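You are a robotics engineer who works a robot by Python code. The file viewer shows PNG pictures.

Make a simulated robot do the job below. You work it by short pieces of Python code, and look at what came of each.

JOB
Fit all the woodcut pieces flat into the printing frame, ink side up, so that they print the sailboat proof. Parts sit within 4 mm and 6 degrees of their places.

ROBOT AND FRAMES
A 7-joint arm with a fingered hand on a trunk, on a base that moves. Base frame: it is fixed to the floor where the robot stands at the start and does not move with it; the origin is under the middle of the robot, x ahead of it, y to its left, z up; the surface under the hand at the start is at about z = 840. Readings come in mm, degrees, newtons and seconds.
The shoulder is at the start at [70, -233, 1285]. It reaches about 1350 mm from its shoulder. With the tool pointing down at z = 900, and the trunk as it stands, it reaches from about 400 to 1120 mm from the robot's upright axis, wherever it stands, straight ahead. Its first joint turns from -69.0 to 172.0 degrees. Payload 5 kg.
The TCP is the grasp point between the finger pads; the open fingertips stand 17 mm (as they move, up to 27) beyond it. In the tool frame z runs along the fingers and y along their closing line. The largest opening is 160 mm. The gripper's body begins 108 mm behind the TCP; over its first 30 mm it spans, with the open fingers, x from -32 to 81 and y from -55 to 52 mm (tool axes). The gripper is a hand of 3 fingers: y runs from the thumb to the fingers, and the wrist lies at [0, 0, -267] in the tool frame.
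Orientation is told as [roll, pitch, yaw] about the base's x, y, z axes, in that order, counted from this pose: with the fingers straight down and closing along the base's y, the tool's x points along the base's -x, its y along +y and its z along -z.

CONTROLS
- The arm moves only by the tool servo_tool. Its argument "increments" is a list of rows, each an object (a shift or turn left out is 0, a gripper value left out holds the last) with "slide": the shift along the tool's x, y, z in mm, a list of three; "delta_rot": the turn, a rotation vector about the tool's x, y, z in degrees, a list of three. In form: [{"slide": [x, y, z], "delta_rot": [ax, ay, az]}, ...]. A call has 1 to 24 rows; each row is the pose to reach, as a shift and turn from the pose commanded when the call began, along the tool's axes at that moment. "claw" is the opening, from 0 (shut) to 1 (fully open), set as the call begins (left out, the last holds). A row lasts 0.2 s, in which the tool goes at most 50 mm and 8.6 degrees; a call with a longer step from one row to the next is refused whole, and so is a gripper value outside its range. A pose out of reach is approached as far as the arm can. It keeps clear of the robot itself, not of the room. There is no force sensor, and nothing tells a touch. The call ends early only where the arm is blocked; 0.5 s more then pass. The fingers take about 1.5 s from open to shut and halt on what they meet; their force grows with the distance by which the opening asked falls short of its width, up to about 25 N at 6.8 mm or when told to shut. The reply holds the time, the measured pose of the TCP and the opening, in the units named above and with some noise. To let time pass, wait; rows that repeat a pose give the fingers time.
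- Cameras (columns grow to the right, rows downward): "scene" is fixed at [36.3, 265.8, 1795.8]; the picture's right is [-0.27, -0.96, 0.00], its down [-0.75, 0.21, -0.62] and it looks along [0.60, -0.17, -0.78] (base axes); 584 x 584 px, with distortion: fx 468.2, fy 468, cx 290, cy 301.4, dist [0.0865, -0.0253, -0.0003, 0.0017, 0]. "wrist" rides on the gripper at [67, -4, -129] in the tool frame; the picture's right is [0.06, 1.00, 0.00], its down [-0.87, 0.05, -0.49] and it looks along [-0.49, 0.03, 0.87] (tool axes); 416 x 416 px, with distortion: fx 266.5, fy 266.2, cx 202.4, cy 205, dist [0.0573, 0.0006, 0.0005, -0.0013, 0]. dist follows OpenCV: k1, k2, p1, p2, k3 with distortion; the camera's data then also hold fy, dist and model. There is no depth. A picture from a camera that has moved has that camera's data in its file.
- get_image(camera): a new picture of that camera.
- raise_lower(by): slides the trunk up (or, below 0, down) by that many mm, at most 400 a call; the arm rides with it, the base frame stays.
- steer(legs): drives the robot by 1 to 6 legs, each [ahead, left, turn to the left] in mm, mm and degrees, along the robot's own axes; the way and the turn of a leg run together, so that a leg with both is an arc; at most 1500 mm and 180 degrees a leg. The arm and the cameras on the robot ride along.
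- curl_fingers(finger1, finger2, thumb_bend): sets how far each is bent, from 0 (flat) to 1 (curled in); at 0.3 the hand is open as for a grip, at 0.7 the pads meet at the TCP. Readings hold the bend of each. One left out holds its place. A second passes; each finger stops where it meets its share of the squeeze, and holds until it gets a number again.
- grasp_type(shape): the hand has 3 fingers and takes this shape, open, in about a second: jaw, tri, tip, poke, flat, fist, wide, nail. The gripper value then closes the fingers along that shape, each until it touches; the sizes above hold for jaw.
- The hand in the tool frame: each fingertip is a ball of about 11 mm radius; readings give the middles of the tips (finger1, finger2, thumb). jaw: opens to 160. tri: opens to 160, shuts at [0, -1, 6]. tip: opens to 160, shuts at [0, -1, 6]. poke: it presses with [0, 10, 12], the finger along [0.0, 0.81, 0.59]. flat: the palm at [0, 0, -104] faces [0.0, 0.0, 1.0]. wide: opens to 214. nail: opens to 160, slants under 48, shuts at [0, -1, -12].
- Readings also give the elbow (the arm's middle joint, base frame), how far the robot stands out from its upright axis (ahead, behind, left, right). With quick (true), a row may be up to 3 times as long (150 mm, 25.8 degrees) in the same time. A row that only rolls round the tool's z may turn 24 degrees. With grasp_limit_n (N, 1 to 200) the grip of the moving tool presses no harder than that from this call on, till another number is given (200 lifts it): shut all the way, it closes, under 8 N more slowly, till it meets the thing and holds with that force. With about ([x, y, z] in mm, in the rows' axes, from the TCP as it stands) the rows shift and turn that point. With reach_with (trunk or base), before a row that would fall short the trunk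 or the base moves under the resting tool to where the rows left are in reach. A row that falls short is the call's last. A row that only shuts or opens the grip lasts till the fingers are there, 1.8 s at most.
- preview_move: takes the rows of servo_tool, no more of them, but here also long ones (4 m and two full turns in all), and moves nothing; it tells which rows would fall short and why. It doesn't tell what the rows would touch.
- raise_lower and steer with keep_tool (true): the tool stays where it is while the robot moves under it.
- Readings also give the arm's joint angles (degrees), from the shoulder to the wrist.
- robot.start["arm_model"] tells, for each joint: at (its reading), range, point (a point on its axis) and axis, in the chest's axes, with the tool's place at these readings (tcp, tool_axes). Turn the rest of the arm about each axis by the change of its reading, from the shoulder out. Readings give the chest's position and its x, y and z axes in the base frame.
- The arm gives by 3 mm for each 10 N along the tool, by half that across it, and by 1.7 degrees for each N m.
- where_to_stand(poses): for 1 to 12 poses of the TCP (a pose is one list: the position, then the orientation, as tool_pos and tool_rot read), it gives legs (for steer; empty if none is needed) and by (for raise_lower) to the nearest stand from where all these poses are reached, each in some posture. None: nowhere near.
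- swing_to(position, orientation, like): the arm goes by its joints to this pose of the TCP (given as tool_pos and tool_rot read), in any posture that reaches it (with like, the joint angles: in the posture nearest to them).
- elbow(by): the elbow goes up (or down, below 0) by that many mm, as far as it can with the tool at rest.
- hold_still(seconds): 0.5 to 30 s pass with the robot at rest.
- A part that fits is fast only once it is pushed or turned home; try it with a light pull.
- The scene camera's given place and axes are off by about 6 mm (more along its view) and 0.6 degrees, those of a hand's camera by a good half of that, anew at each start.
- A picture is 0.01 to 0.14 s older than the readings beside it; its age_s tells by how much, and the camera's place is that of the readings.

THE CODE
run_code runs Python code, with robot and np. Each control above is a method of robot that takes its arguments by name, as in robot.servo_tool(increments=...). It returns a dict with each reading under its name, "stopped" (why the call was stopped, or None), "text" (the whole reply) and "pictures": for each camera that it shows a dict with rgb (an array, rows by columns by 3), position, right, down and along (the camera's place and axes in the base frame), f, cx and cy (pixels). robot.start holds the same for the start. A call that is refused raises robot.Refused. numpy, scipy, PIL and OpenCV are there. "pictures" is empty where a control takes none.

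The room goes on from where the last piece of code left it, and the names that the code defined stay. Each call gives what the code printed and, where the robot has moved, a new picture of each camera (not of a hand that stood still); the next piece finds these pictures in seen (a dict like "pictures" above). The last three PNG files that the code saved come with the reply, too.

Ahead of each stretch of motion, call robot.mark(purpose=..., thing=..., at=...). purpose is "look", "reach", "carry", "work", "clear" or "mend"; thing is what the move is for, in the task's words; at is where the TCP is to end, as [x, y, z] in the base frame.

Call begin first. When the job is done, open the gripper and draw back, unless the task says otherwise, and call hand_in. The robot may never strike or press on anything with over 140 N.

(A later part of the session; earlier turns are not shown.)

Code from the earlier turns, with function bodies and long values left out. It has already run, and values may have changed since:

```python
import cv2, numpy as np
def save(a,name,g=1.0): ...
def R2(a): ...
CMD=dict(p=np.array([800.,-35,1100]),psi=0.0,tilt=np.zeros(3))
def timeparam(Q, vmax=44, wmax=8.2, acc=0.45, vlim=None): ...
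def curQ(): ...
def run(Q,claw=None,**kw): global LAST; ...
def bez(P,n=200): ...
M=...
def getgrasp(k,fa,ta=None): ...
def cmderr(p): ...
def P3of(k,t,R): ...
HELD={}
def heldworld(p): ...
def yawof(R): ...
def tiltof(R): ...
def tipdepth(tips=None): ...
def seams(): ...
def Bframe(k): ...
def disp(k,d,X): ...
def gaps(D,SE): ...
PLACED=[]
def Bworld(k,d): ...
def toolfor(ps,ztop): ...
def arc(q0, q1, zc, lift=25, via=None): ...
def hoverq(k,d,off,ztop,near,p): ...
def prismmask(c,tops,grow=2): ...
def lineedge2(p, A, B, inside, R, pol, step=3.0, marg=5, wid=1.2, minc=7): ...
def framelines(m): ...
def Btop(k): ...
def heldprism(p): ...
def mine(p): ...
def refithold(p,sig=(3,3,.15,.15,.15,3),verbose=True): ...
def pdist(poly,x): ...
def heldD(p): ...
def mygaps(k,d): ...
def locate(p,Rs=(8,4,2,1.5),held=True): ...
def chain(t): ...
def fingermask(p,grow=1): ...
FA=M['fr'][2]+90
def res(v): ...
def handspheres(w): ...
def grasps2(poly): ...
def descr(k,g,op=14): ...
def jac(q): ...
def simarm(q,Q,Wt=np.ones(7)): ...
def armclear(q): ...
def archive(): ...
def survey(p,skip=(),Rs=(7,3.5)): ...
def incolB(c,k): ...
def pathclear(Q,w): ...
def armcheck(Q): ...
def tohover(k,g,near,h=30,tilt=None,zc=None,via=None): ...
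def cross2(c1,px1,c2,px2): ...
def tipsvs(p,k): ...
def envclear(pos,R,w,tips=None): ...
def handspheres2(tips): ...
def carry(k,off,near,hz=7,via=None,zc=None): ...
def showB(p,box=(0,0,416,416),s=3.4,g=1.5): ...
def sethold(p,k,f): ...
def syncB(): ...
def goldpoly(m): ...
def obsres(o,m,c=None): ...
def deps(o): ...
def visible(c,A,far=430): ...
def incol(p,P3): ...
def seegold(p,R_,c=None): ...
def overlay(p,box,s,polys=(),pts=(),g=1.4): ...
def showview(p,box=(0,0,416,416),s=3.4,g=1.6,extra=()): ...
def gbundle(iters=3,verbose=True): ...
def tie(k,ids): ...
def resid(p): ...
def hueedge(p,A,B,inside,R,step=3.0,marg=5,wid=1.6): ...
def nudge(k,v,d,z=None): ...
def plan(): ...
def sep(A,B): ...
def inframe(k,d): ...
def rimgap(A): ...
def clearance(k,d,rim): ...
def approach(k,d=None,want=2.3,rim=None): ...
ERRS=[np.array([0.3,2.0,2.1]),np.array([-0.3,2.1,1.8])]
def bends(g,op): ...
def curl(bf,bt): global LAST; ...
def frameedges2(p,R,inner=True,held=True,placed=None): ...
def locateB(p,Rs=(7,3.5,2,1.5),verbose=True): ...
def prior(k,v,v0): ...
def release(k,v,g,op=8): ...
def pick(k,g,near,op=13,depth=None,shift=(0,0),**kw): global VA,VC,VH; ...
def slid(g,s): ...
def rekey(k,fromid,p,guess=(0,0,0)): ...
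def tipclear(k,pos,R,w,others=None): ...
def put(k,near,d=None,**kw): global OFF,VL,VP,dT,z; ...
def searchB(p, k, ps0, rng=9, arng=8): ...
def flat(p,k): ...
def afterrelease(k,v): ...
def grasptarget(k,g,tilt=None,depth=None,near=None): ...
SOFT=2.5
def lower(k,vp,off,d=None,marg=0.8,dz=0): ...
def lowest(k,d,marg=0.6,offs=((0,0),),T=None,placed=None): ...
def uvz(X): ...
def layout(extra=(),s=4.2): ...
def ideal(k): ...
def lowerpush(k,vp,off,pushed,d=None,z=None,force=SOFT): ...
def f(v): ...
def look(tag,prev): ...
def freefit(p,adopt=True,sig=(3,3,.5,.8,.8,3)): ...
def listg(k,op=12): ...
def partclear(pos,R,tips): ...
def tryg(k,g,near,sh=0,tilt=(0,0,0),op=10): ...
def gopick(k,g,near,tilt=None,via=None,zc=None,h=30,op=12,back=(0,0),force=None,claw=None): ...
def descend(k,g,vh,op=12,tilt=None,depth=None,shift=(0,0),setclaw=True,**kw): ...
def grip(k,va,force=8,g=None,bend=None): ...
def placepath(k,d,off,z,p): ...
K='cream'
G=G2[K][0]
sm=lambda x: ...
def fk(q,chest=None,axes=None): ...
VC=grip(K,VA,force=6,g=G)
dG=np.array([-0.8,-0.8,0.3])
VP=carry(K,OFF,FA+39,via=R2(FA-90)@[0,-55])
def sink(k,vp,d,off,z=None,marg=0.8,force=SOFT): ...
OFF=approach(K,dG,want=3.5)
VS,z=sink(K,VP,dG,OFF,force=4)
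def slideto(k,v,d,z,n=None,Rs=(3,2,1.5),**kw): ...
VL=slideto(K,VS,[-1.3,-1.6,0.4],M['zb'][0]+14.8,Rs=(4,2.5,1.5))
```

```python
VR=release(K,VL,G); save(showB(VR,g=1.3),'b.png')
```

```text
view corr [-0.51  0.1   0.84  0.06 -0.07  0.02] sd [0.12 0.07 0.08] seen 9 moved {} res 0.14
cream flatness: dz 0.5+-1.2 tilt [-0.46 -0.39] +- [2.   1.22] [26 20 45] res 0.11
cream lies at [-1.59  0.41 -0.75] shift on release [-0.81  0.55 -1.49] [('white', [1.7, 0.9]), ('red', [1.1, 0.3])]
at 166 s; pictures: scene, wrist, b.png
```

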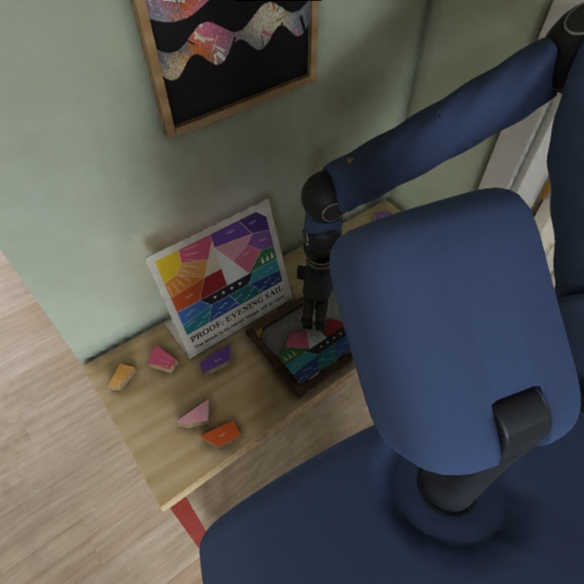

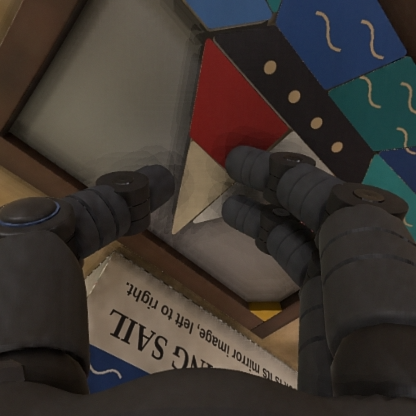

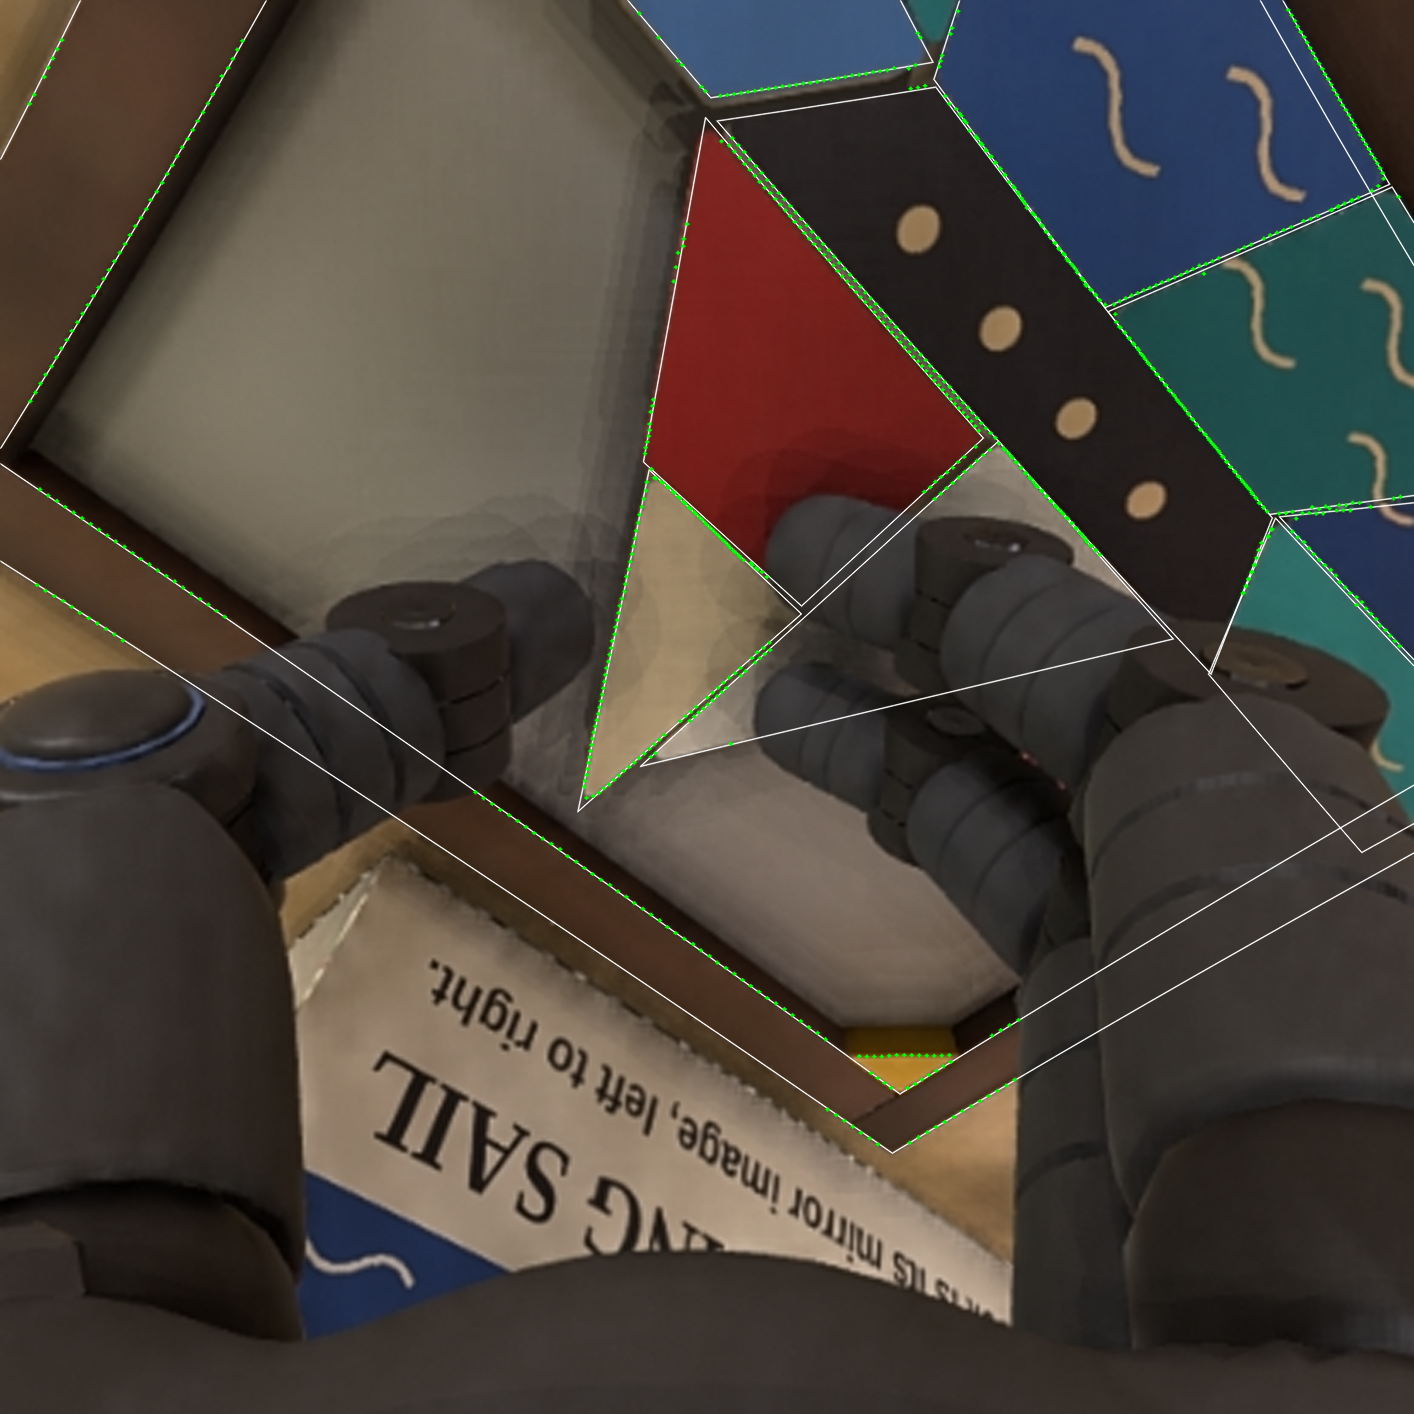

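```python
K='redor'; G=slid(getgrasp(K,'h1 l3'),-1.5); print(descr(K,G,12))
VH=gopick(K,G,FA+84,via=R2(FA-90)@[0,-25],claw=None); 
VA,dep,cl=descend(K,G,VH,op=12,depth=0.5)
save(showview(VA,g=1.2),'a.png')
assert dep.min()>-1.2 and dep.max()<3 and cl.min()>0.5
VC=grip(K,VA,force=6,g=G); save(showview(VC,extra=[P3of(K,*heldworld(VC))],g=1.2),'a.png')
```

```text
redor    F h1-l3 T l2-j2 s 6 a [0 0] at 4 m 8.1 w 38 | pick 84 (147.7, 'stand') (7.9, 'lpink') | place 90 (103.5, 'stand')
11 rows; clear (83.5, 'stand') phi 84 (122, 'casing')
t 168.9 pos [444.8, 305.6, 893.8] err [0.22 0.25 2.51] [-0.22  0.04 -0.05] w 30.7 tips [[14.5, 26.4, 7.3], [-15.5, 25.3, 5.6], [0.1, -26.6, 5.3]] 
  q [111.7, -7.8, -111.2, 128.6, -58.4, 2.8, 27.2] elbow uv [34.95 -4.84] 1478.8 chest [65.3, 129.9, 1287.0]
['redor', 'lpink'] [ 0.1  -0.06 -0.42 -0.03  0.04 -0.04] [0.28 2.09 1.91]
clear (147.6, 'stand') (7.9, 'lpink')
t 170.2 w 50.2 jaw err [-1.07  0.94  1.5 ] depth [2.24 2.33 1.72] side gaps [7.4  6.86 5.93] cmd err [-1.21  2.81  0.48]
w 33.9 piece moved [-0.9  -0.33 -0.33  0.08 -0.06  0.52] cnt [19 13 12 31] res 0.07 tips in piece [[19.6, -29.1, -2.4], [-10.4, -28.9, -2.5], [4.1, 26.9, -1.8]] ['lpink']
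at 172 s; pictures: scene, wrist, a.png
```

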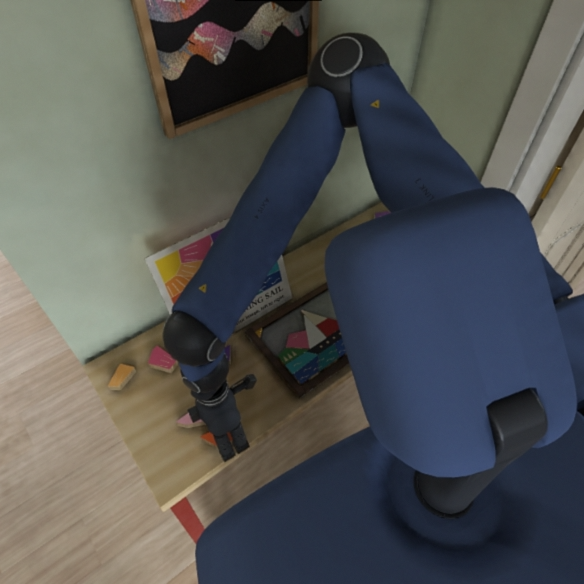

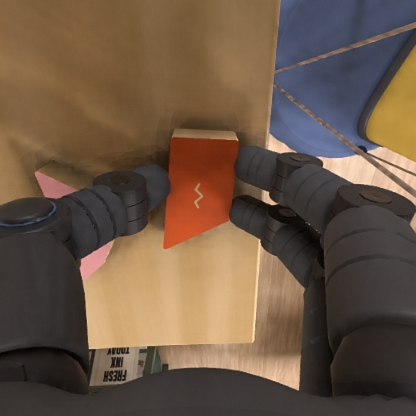

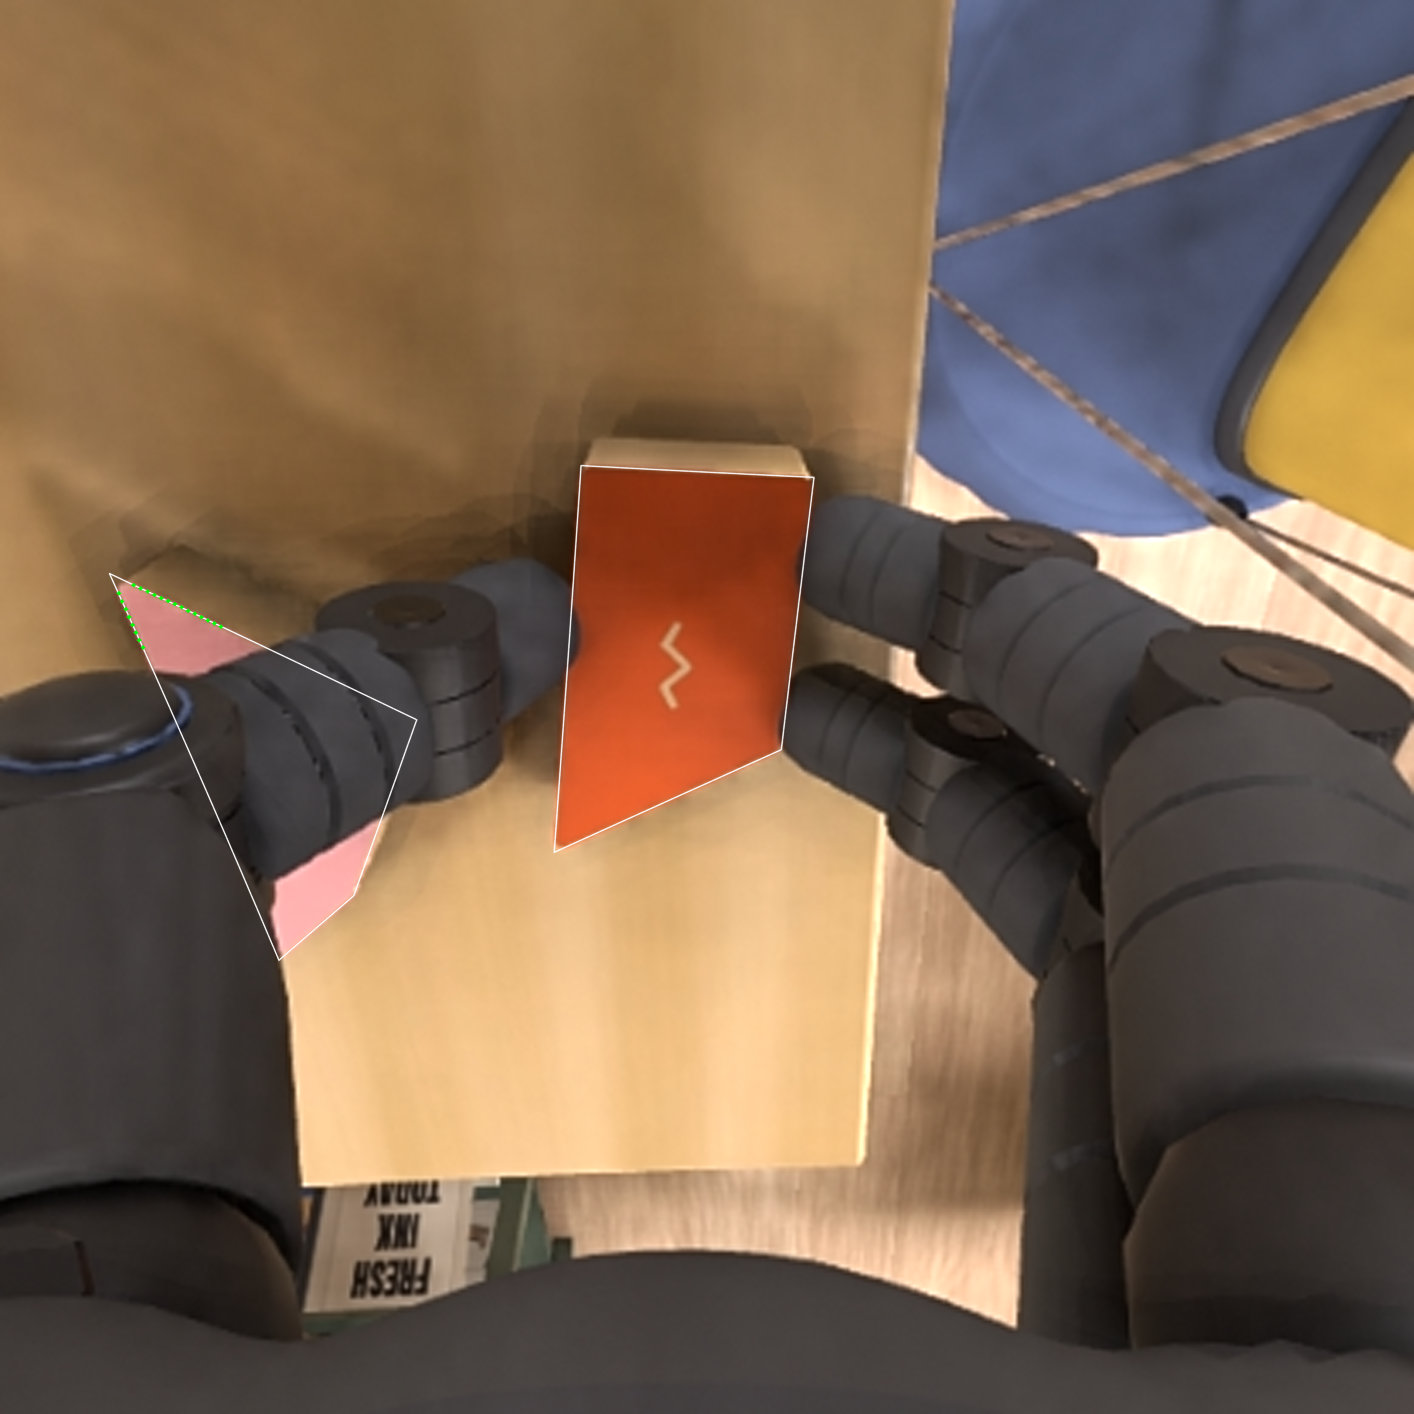

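```python
dG=np.array([-1.7,-0.4,0.6]); OFF=approach(K,dG,want=3.3)
VP=carry(K,OFF,FA+90); freefit(VP); print(heldD(VP)); save(showB(VP,g=1.3),'a.png'); print({k:Bframe(k).round(1).tolist() for k in PLACED}); print(mygaps(K,dG))
assert np.linalg.norm(heldD(VP)[0][:2]-dG[:2]-OFF)<6 and heldD(VP)[2]<2
OFF=approach(K,dG,want=3.3); VS,z=sink(K,VP,dG,OFF,force=3.5); save(showB(VS,g=1.3),'b.png')
```

```text
approach offset [2.89 3.45] clearance 3.3 over rim
12 rows; clear (101.3, 'stand') phi 89.41651014289582
t 174.5 pos [665.4, -41.7, 893.0] err [-2.02  1.24  2.11] [ 0.09  0.1  -0.21] w 33.4 tips [[15.3, 27.2, 6.3], [-14.2, 27.6, 5.9], [-0.5, -28.4, 5.8]] 
  q [114.9, 35.1, -127.5, 125.9, -60.8, 3.9, -26.1] elbow uv [ 389.36 -228.48] 1466.6 chest [64.4, 126.5, 1284.1]
in hand: change [-0.07 -0.01  0.05  0.06  0.01  0.1 ] cnt [38 32 13 31] res 0.08
view corr [ 0.16 -0.64  0.45  0.01  0.05 -0.13] sd [0.11 0.08 0.1 ] seen 12 moved {'navy': [-0.1, -0.1, 0.4], 'lblue': [-0.4, 0.1, -0.2], 'red': [-0.2, 1.5, -0.1]} res 0.13
held (array([ 1.87,  1.65, -0.19]), np.float64(25.957612390453505), np.float64(0.3678613967878939)) cmd err [-0.96  1.42  2.38]
free fit [-0.01  0.   -0.    0.19 -0.23 -0.04] +- [0.07 0.12 0.31 0.36 0.72 0.13] res 0.08 [38 32 13 31]
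tips in piece [[19.6, -29.1, -2.3], [-10.4, -28.8, -2.5], [4.1, 27.0, -1.9]]
(array([ 1.87,  1.65, -0.22]), np.float64(25.956675914572315), np.float64(0.3581190243029834))
{'navy': [-1.2, -0.7, -0.4], 'teal3': [-0.5, -0.9, -0.7], 'teal2': [-0.2, -0.2, 1.0], 'blue': [0.0, 0.6, 0.5], 'teal1': [-0.2, -0.7, -0.0], 'hull': [-1.5, -0.3, 0.7], 'lblue': [-0.3, -0.5, 0.8], 'white': [-1.8, -1.2, 0.2], 'green': [0.4, -0.6, -2.4], 'pink': [-0.2, 0.1, -0.2], 'red': [-2.0, 0.8, 0.3], 'cream': [-1.9, 0.5, -1.0]}
[('rim', [2.9, 3.2]), ('red', [0.3, 0.0]), ('lblue', [0.8, 1.0])]
approach offset [2.25 2.68] clearance 3.4 over rim
release height 15.5 (lblue)
in hand: change [ 0.06  0.05 -0.14 -0.14 -0.06 -0.23] cnt [39 30 12 31] res 0.11
view corr [ 0.3   0.98 -1.27  0.1  -0.08 -0.03] sd [0.11 0.08 0.09] seen 12 moved {'red': [-0.0, 0.5, -0.2]} res 0.11
t 175.6 w 33.4 held (array([0.76, 0.84, 0.42]), np.float64(15.504548482567088), np.float64(0.3903952079340647)) [('rim', [0.5, 0.7]), ('red', [3.5, 3.2]), ('lblue', [1.9, 2.3])] cmd err [-1.92  1.01  2.51]
at 176 s; pictures: scene, wrist, a.png, b.png
```

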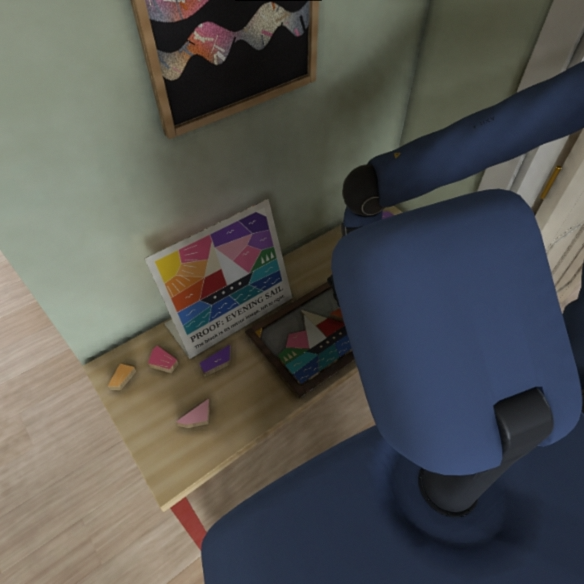

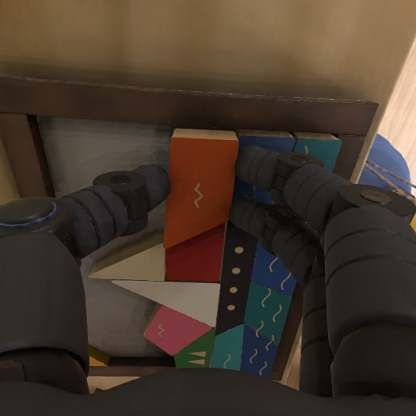

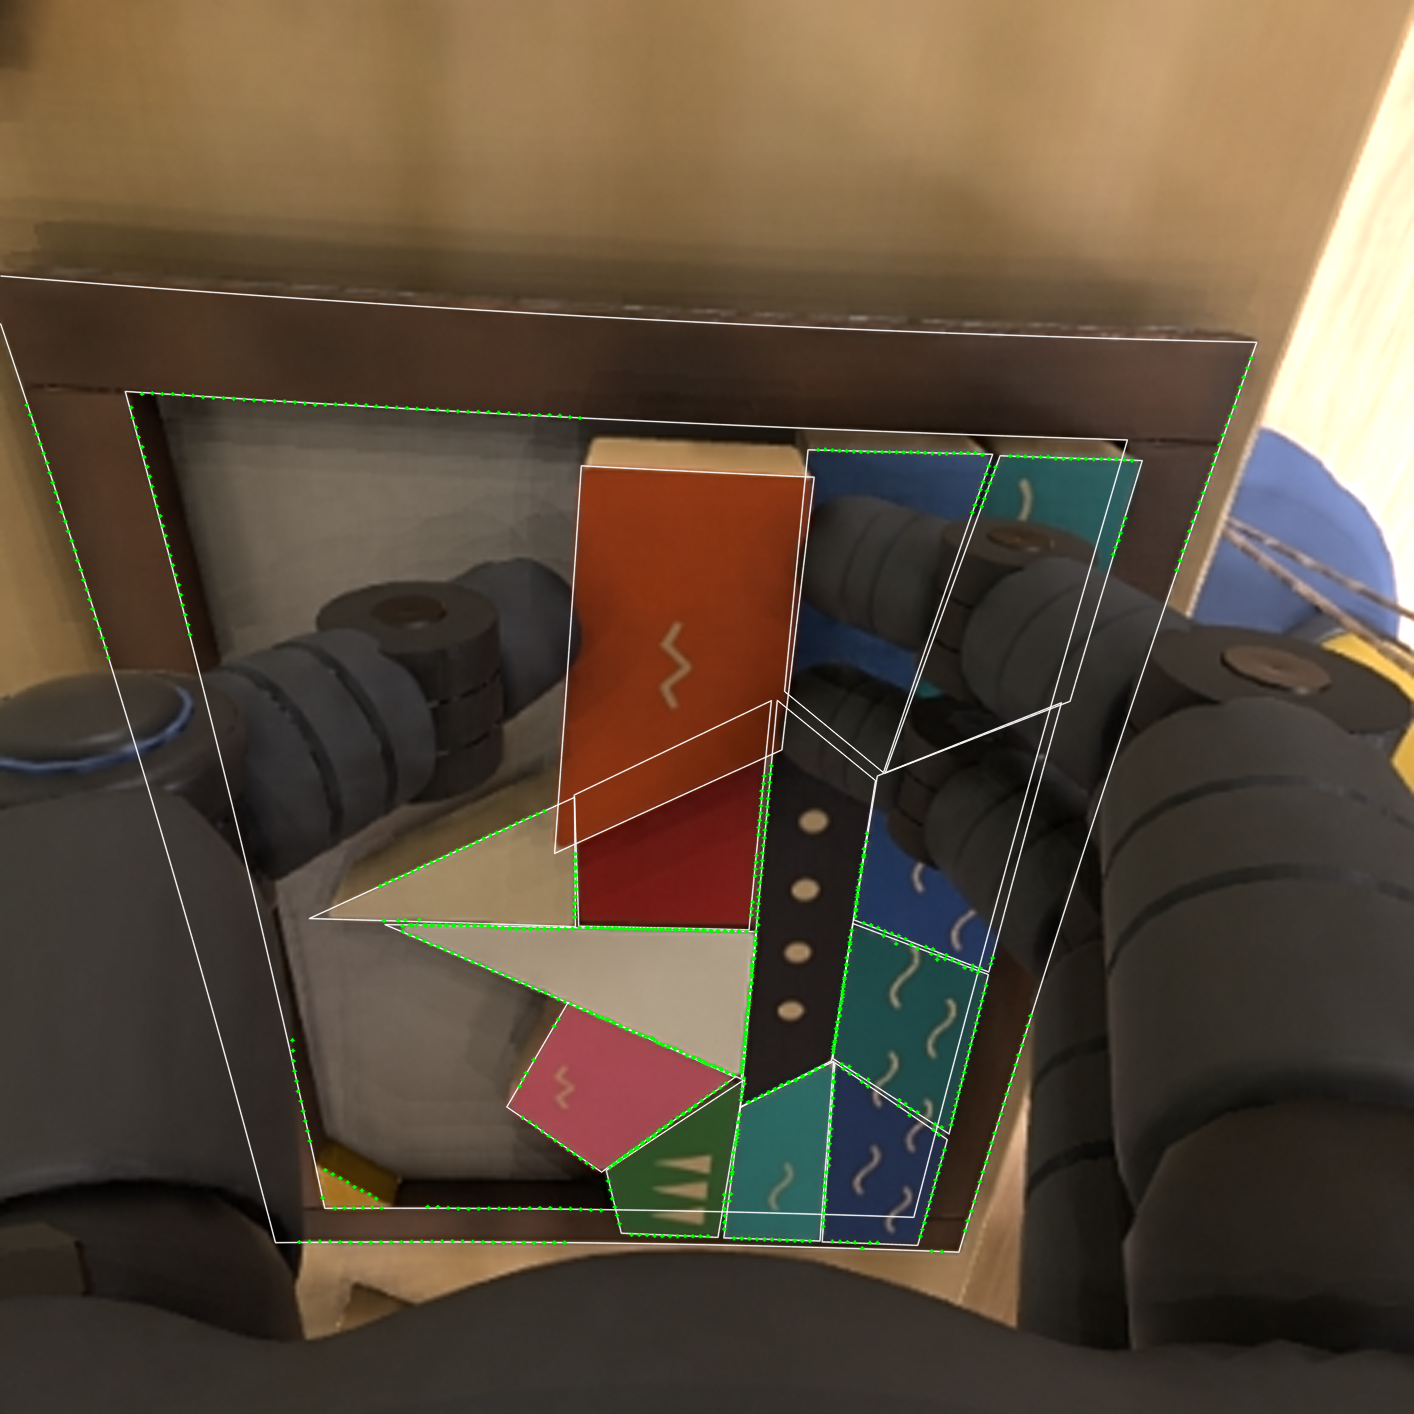

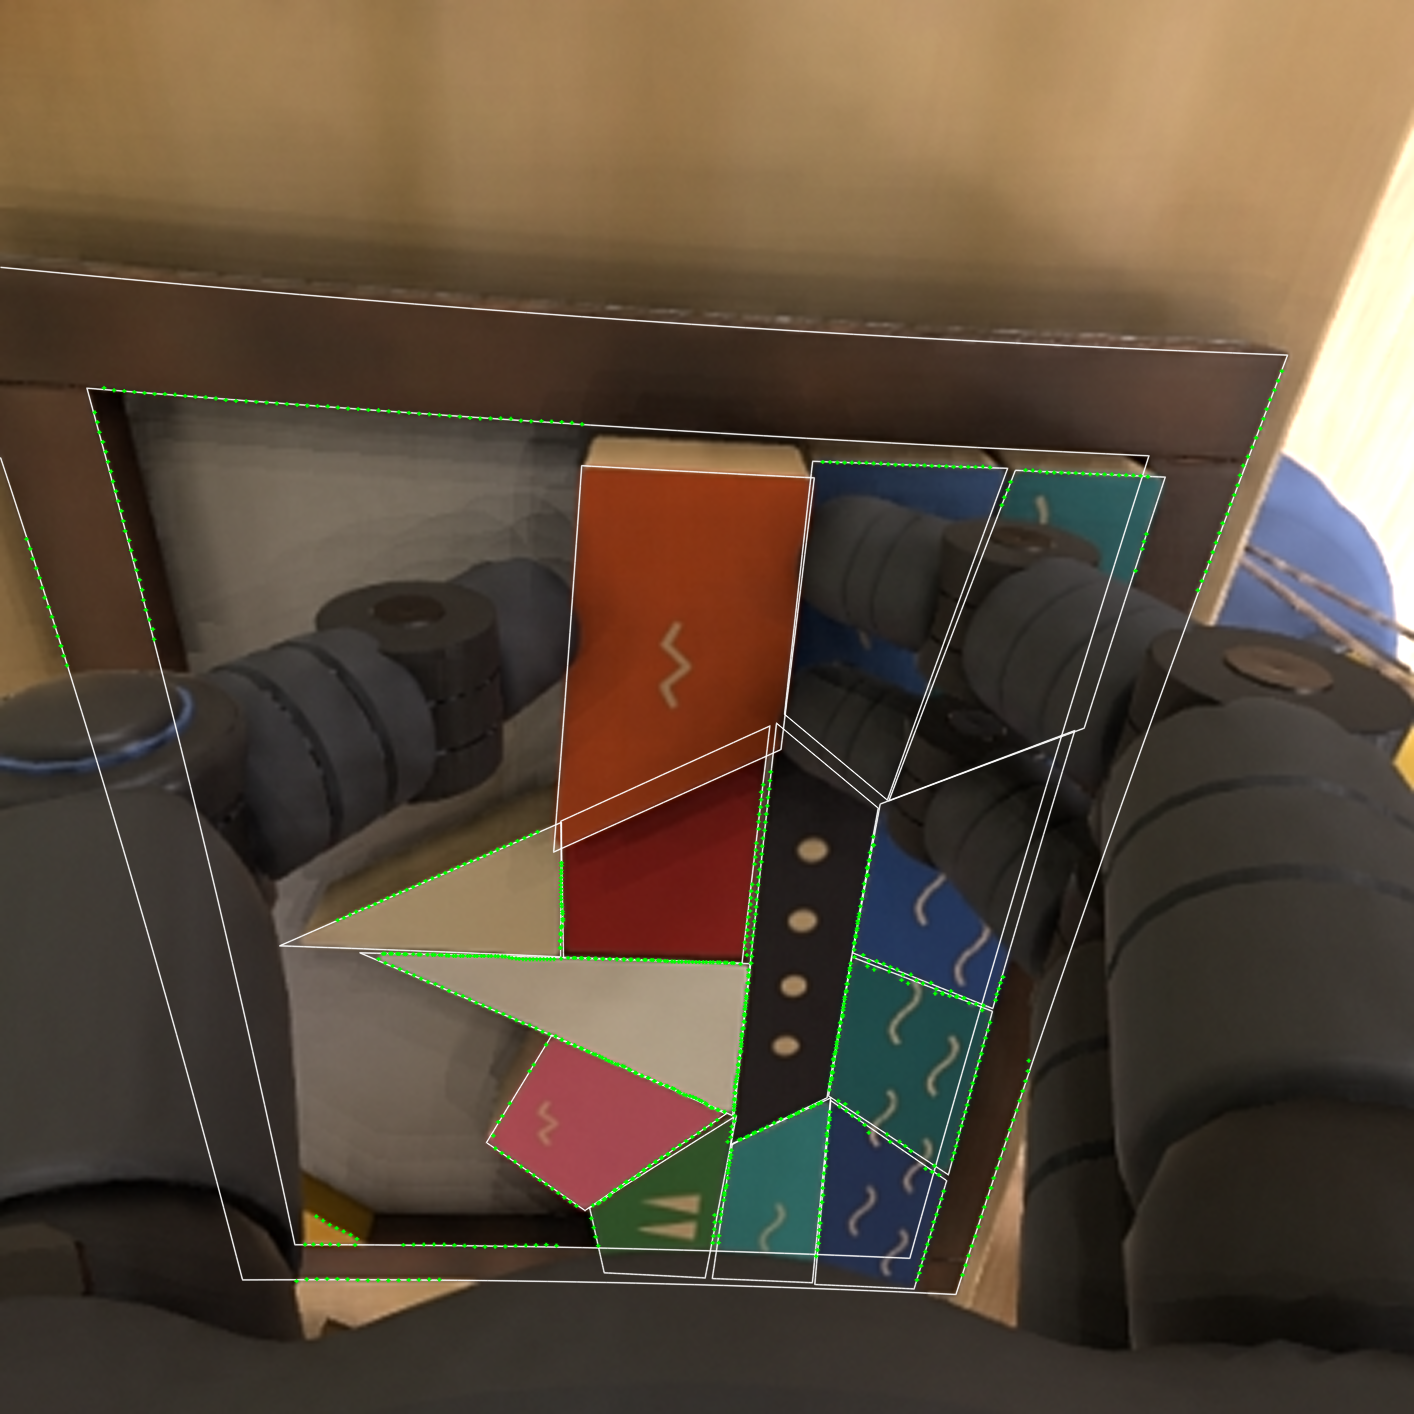

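```python
VL=slideto(K,VS,[-2.0,-0.6,0.7],M['zb'][0]+15.6); save(showB(VL,g=1.3),'b.png'); print({k:Bframe(k).round(1).tolist() for k in PLACED})
```

```text
in hand: change [-0.    0.01 -0.04 -0.06 -0.03 -0.04] cnt [37 31 12 31] res 0.07
view corr [ 1.13 -0.03  0.27  0.05 -0.   -0.13] sd [0.1  0.08 0.09] seen 12 moved {'green': [0.1, -0.4, -0.1]} res 0.12
t 176.3 w 33.4 held (array([-2.37,  0.23,  0.41]), np.float64(15.25712842297628), np.float64(0.21513898600592413)) [('rim', [3.6, 3.9]), ('red', [0.7, 0.4]), ('lblue', [1.3, 1.6])] cmd err [-1.32  1.64  2.22]
free fit [ 0.01 -0.05  0.12 -0.08 -0.33  0.01] +- [0.07 0.12 0.31 0.34 0.67 0.13] res 0.06 [37 31 12 31]
{'navy': [-1.2, -0.8, -0.3], 'teal3': [-0.1, -1.0, -0.9], 'teal2': [-0.6, -0.2, 1.0], 'blue': [-0.3, 0.7, 0.7], 'teal1': [-0.2, -0.8, 0.2], 'hull': [-1.4, -0.3, 0.7], 'lblue': [-0.2, -0.5, 0.7], 'white': [-1.8, -1.2, 0.2], 'green': [1.2, -0.5, -2.7], 'pink': [-0.2, 0.2, -0.3], 'red': [-2.6, 0.6, 0.1], 'cream': [-2.1, 0.6, -1.0]}
at 176 s; pictures: scene, wrist, b.png
```

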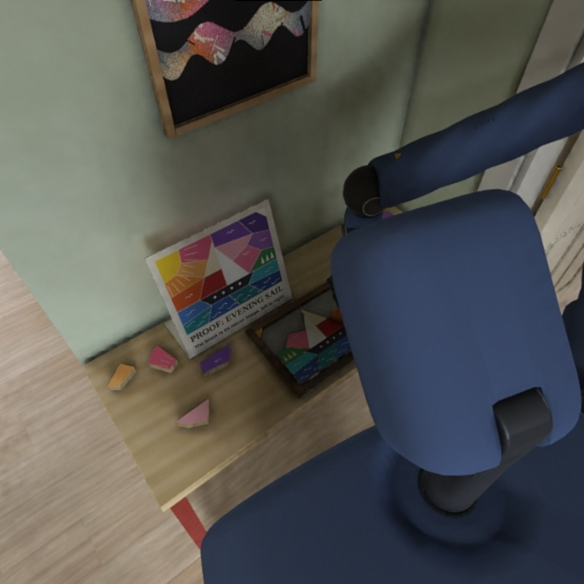

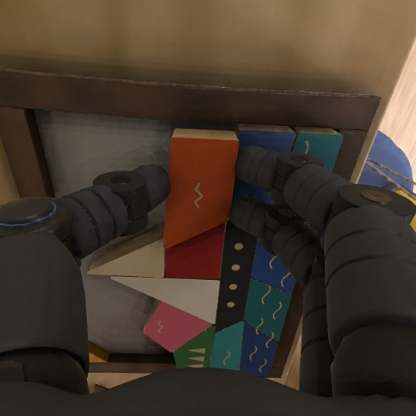

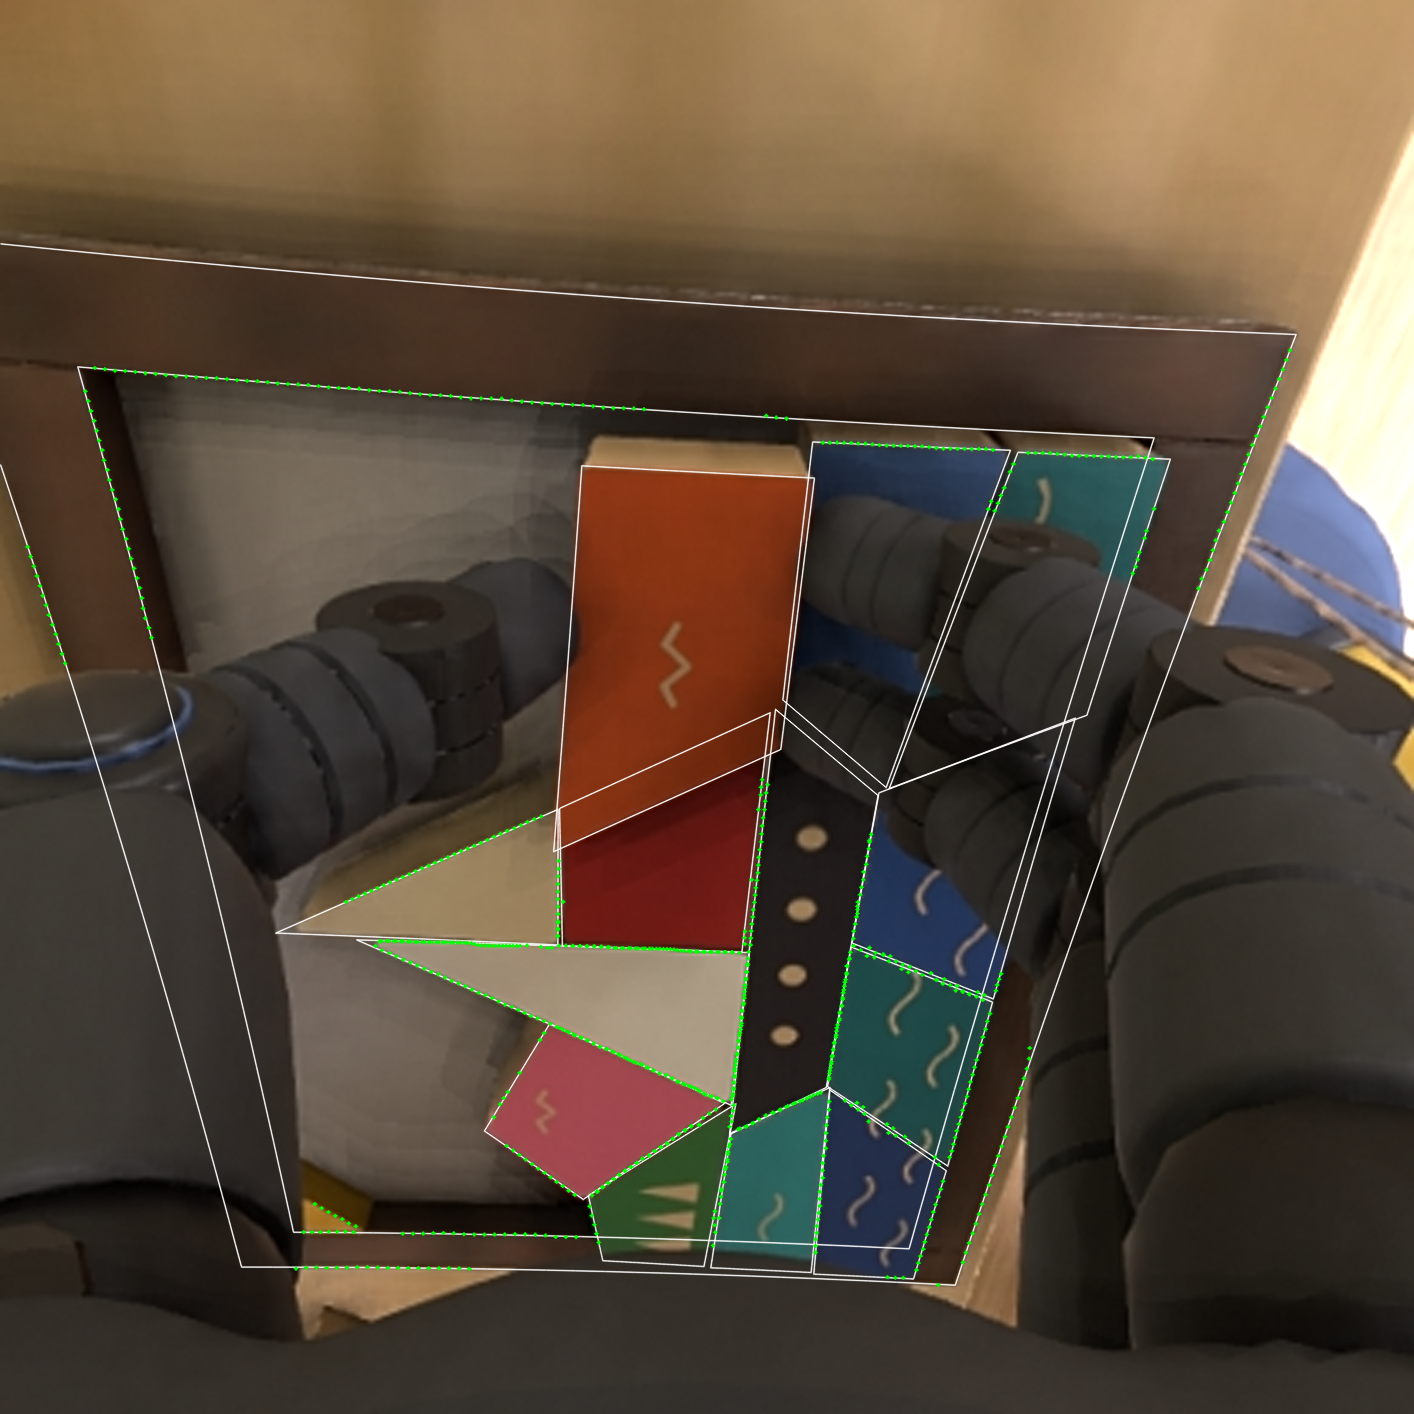

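```python
VR=release(K,VL,G); save(showB(VR,g=1.3),'b.png'); print({k:Bframe(k).round(1).tolist() for k in PLACED})
```

```text
view corr [ 1.14  0.02  0.28  0.06 -0.04 -0.14] sd [0.1  0.08 0.09] seen 13 moved {'red': [0.1, -0.2, 0.4]} res 0.12
redor flatness: dz -0.1+-0.4 tilt [0.2  1.03] +- [0.56 0.83] [50 23 35 18] res 0.08
redor lies at [-0.21  2.09  3.41] shift on release [2.16 1.86 3.  ] [('rim', [0.4, 2.5]), ('red', [3.6, 1.1]), ('lblue', [4.8, 2.3])]
{'navy': [-1.1, -0.7, -0.3], 'teal3': [-0.1, -1.0, -0.8], 'teal2': [-0.8, -0.1, 1.0], 'blue': [-0.3, 0.7, 0.8], 'teal1': [-0.3, -0.8, 0.2], 'hull': [-1.5, -0.3, 0.7], 'lblue': [-0.2, -0.3, 0.4], 'white': [-1.8, -1.2, 0.2], 'green': [1.4, -0.6, -2.9], 'pink': [-0.2, 0.2, -0.2], 'red': [-2.4, 0.6, 0.5], 'cream': [-2.1, 0.5, -1.0], 'redor': [-0.2, 2.1, 3.4]}
at 177 s; pictures: scene, wrist, b.png
```

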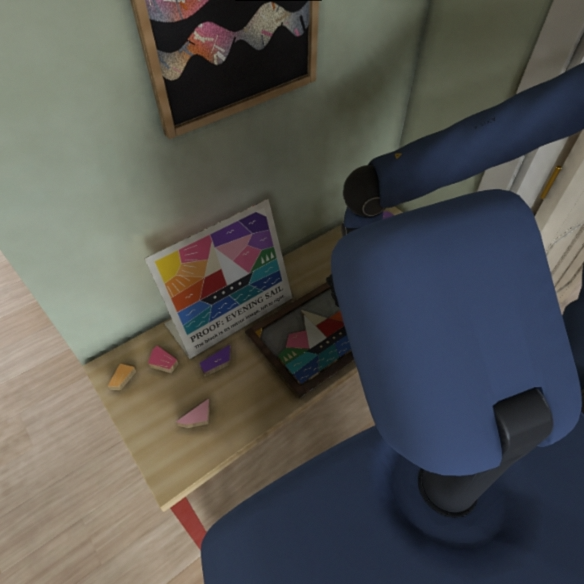

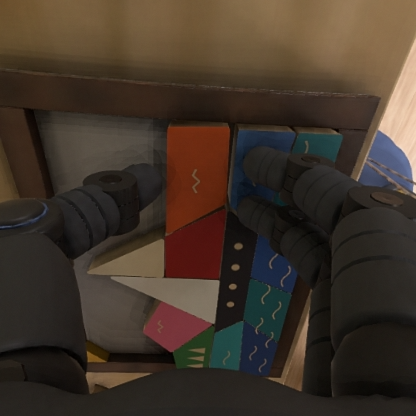

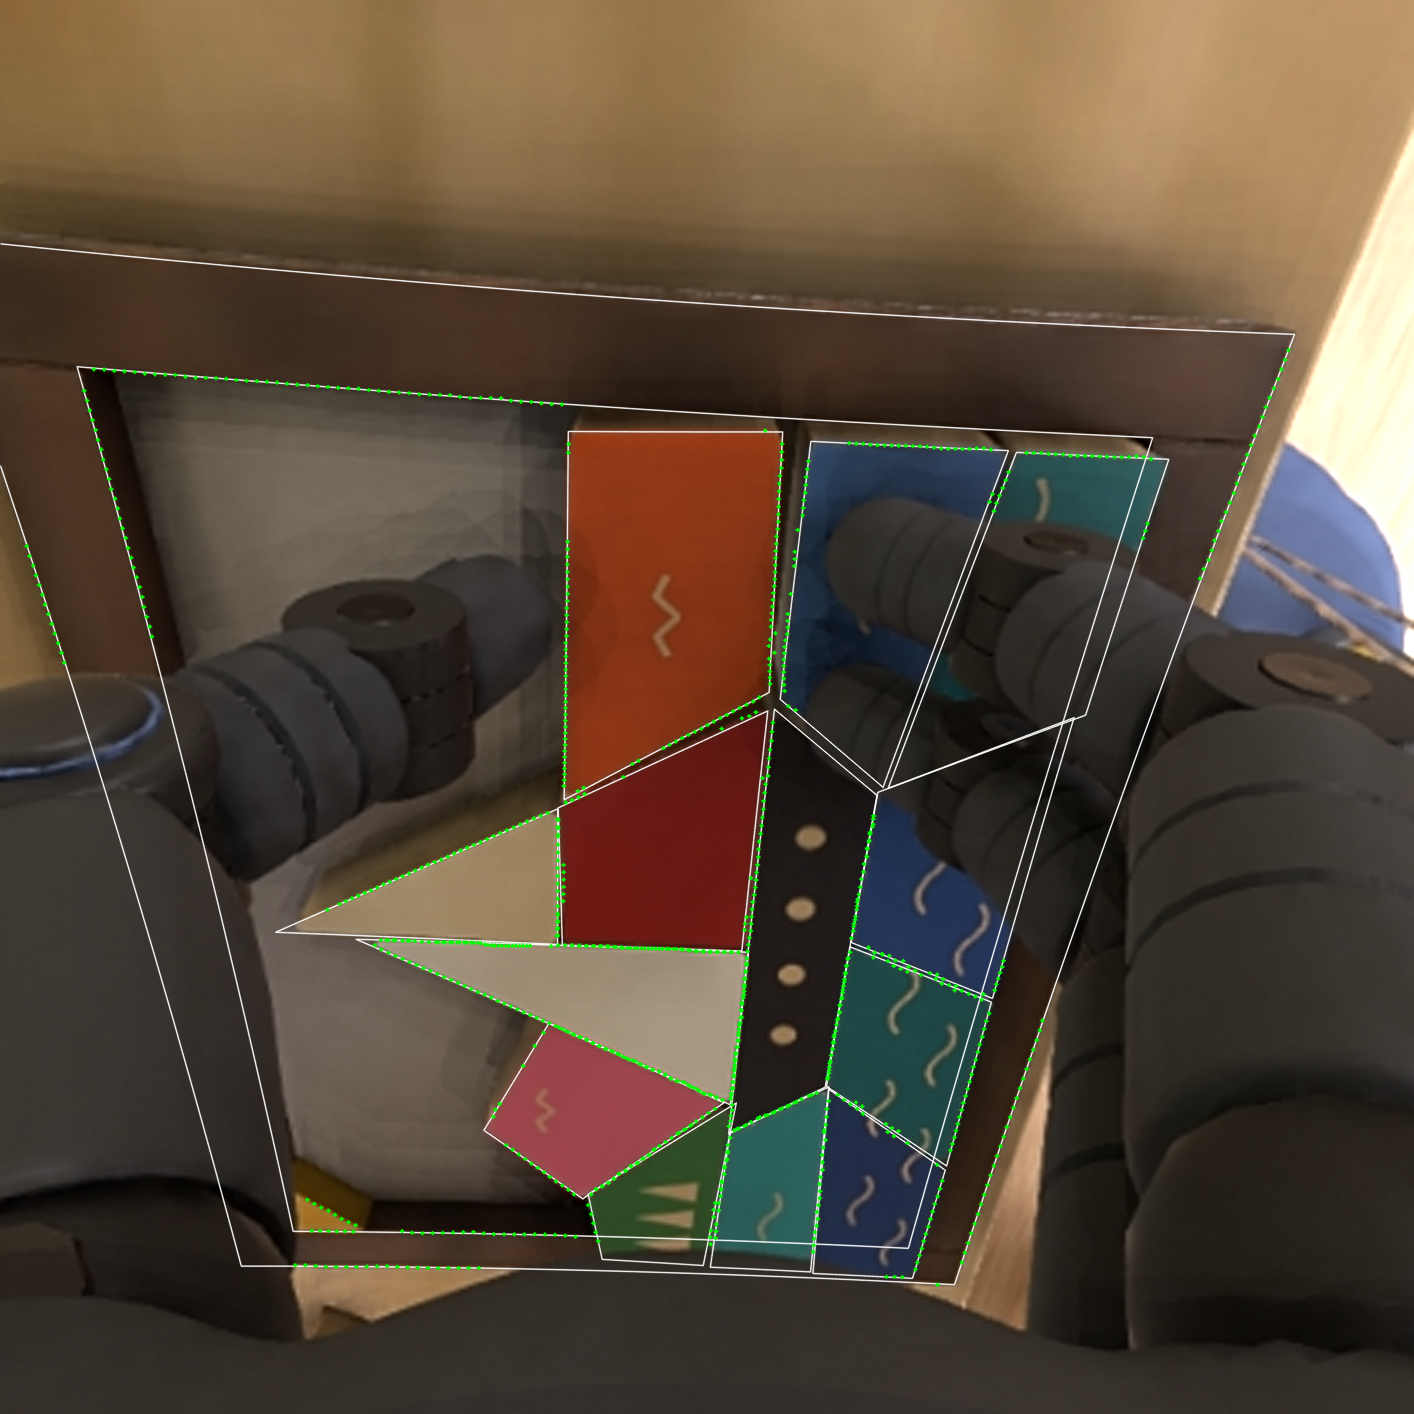

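```python
K='orange'; G=getgrasp(K,'j2 l2'); print(descr(K,G,12))
VH=gopick(K,G,FA+72); 
VA,dep,cl=descend(K,G,VH,op=12,depth=0.2)
save(showview(VA,g=1.2),'a.png')
assert dep.min()>-1.3 and dep.max()<2.2 and cl.min()>0.5
VC=grip(K,VA,force=6,g=G); save(showview(VC,extra=[P3of(K,*heldworld(VC))],g=1.2),'a.png')
```

```text
orange   F j2-l2 T l1-s2 s 8 a [0 0] at 6 m 5.8 w 35 | pick 72 (149.2, 'back') (30.1, 'yellow') | place 86 (86.9, 'stand')
7 rows; clear (107.2, 'stand') phi 72 (108, 'casing')
t 179.7 pos [769.7, -159.6, 893.5] err [-2.49  2.12  2.21] [-0.21  0.08 -0.01] w 43.8 tips [[14.8, 32.2, 6.5], [-15.1, 34.1, 7.0], [-0.1, -35.2, 5.5]] 
  q [113.2, 43.7, -127.4, 111.7, -65.2, 7.7, -29.9] elbow uv [ 435.17 -292.41] 1431.3 chest [66.1, 125.5, 1284.6]
['yellow', 'orange'] [-0.59 -0.38  0.34 -0.03 -0.   -0.04] [-1.5   2.27  2.03]
clear (149.2, 'back') (30.2, 'yellow')
t 180.9 w 47.0 jaw err [ 0.99  0.63 -1.51] depth [-0.88 -1.   -1.67] side gaps [7.14 6.54 6.92] cmd err [-1.46  1.1   3.52]
Traceback (most recent call last):
  File "code117", line 5, in <module>
    assert dep.min()>-1.3 and dep.max()<2.2 and cl.min()>0.5
           ^^^^^^^^^^^^^^^^^^^^^^^^^^^^^^^^^^^^^^^^^^^^^^^^^
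AssertionError
at 181 s; pictures: scene, wrist, a.png
```

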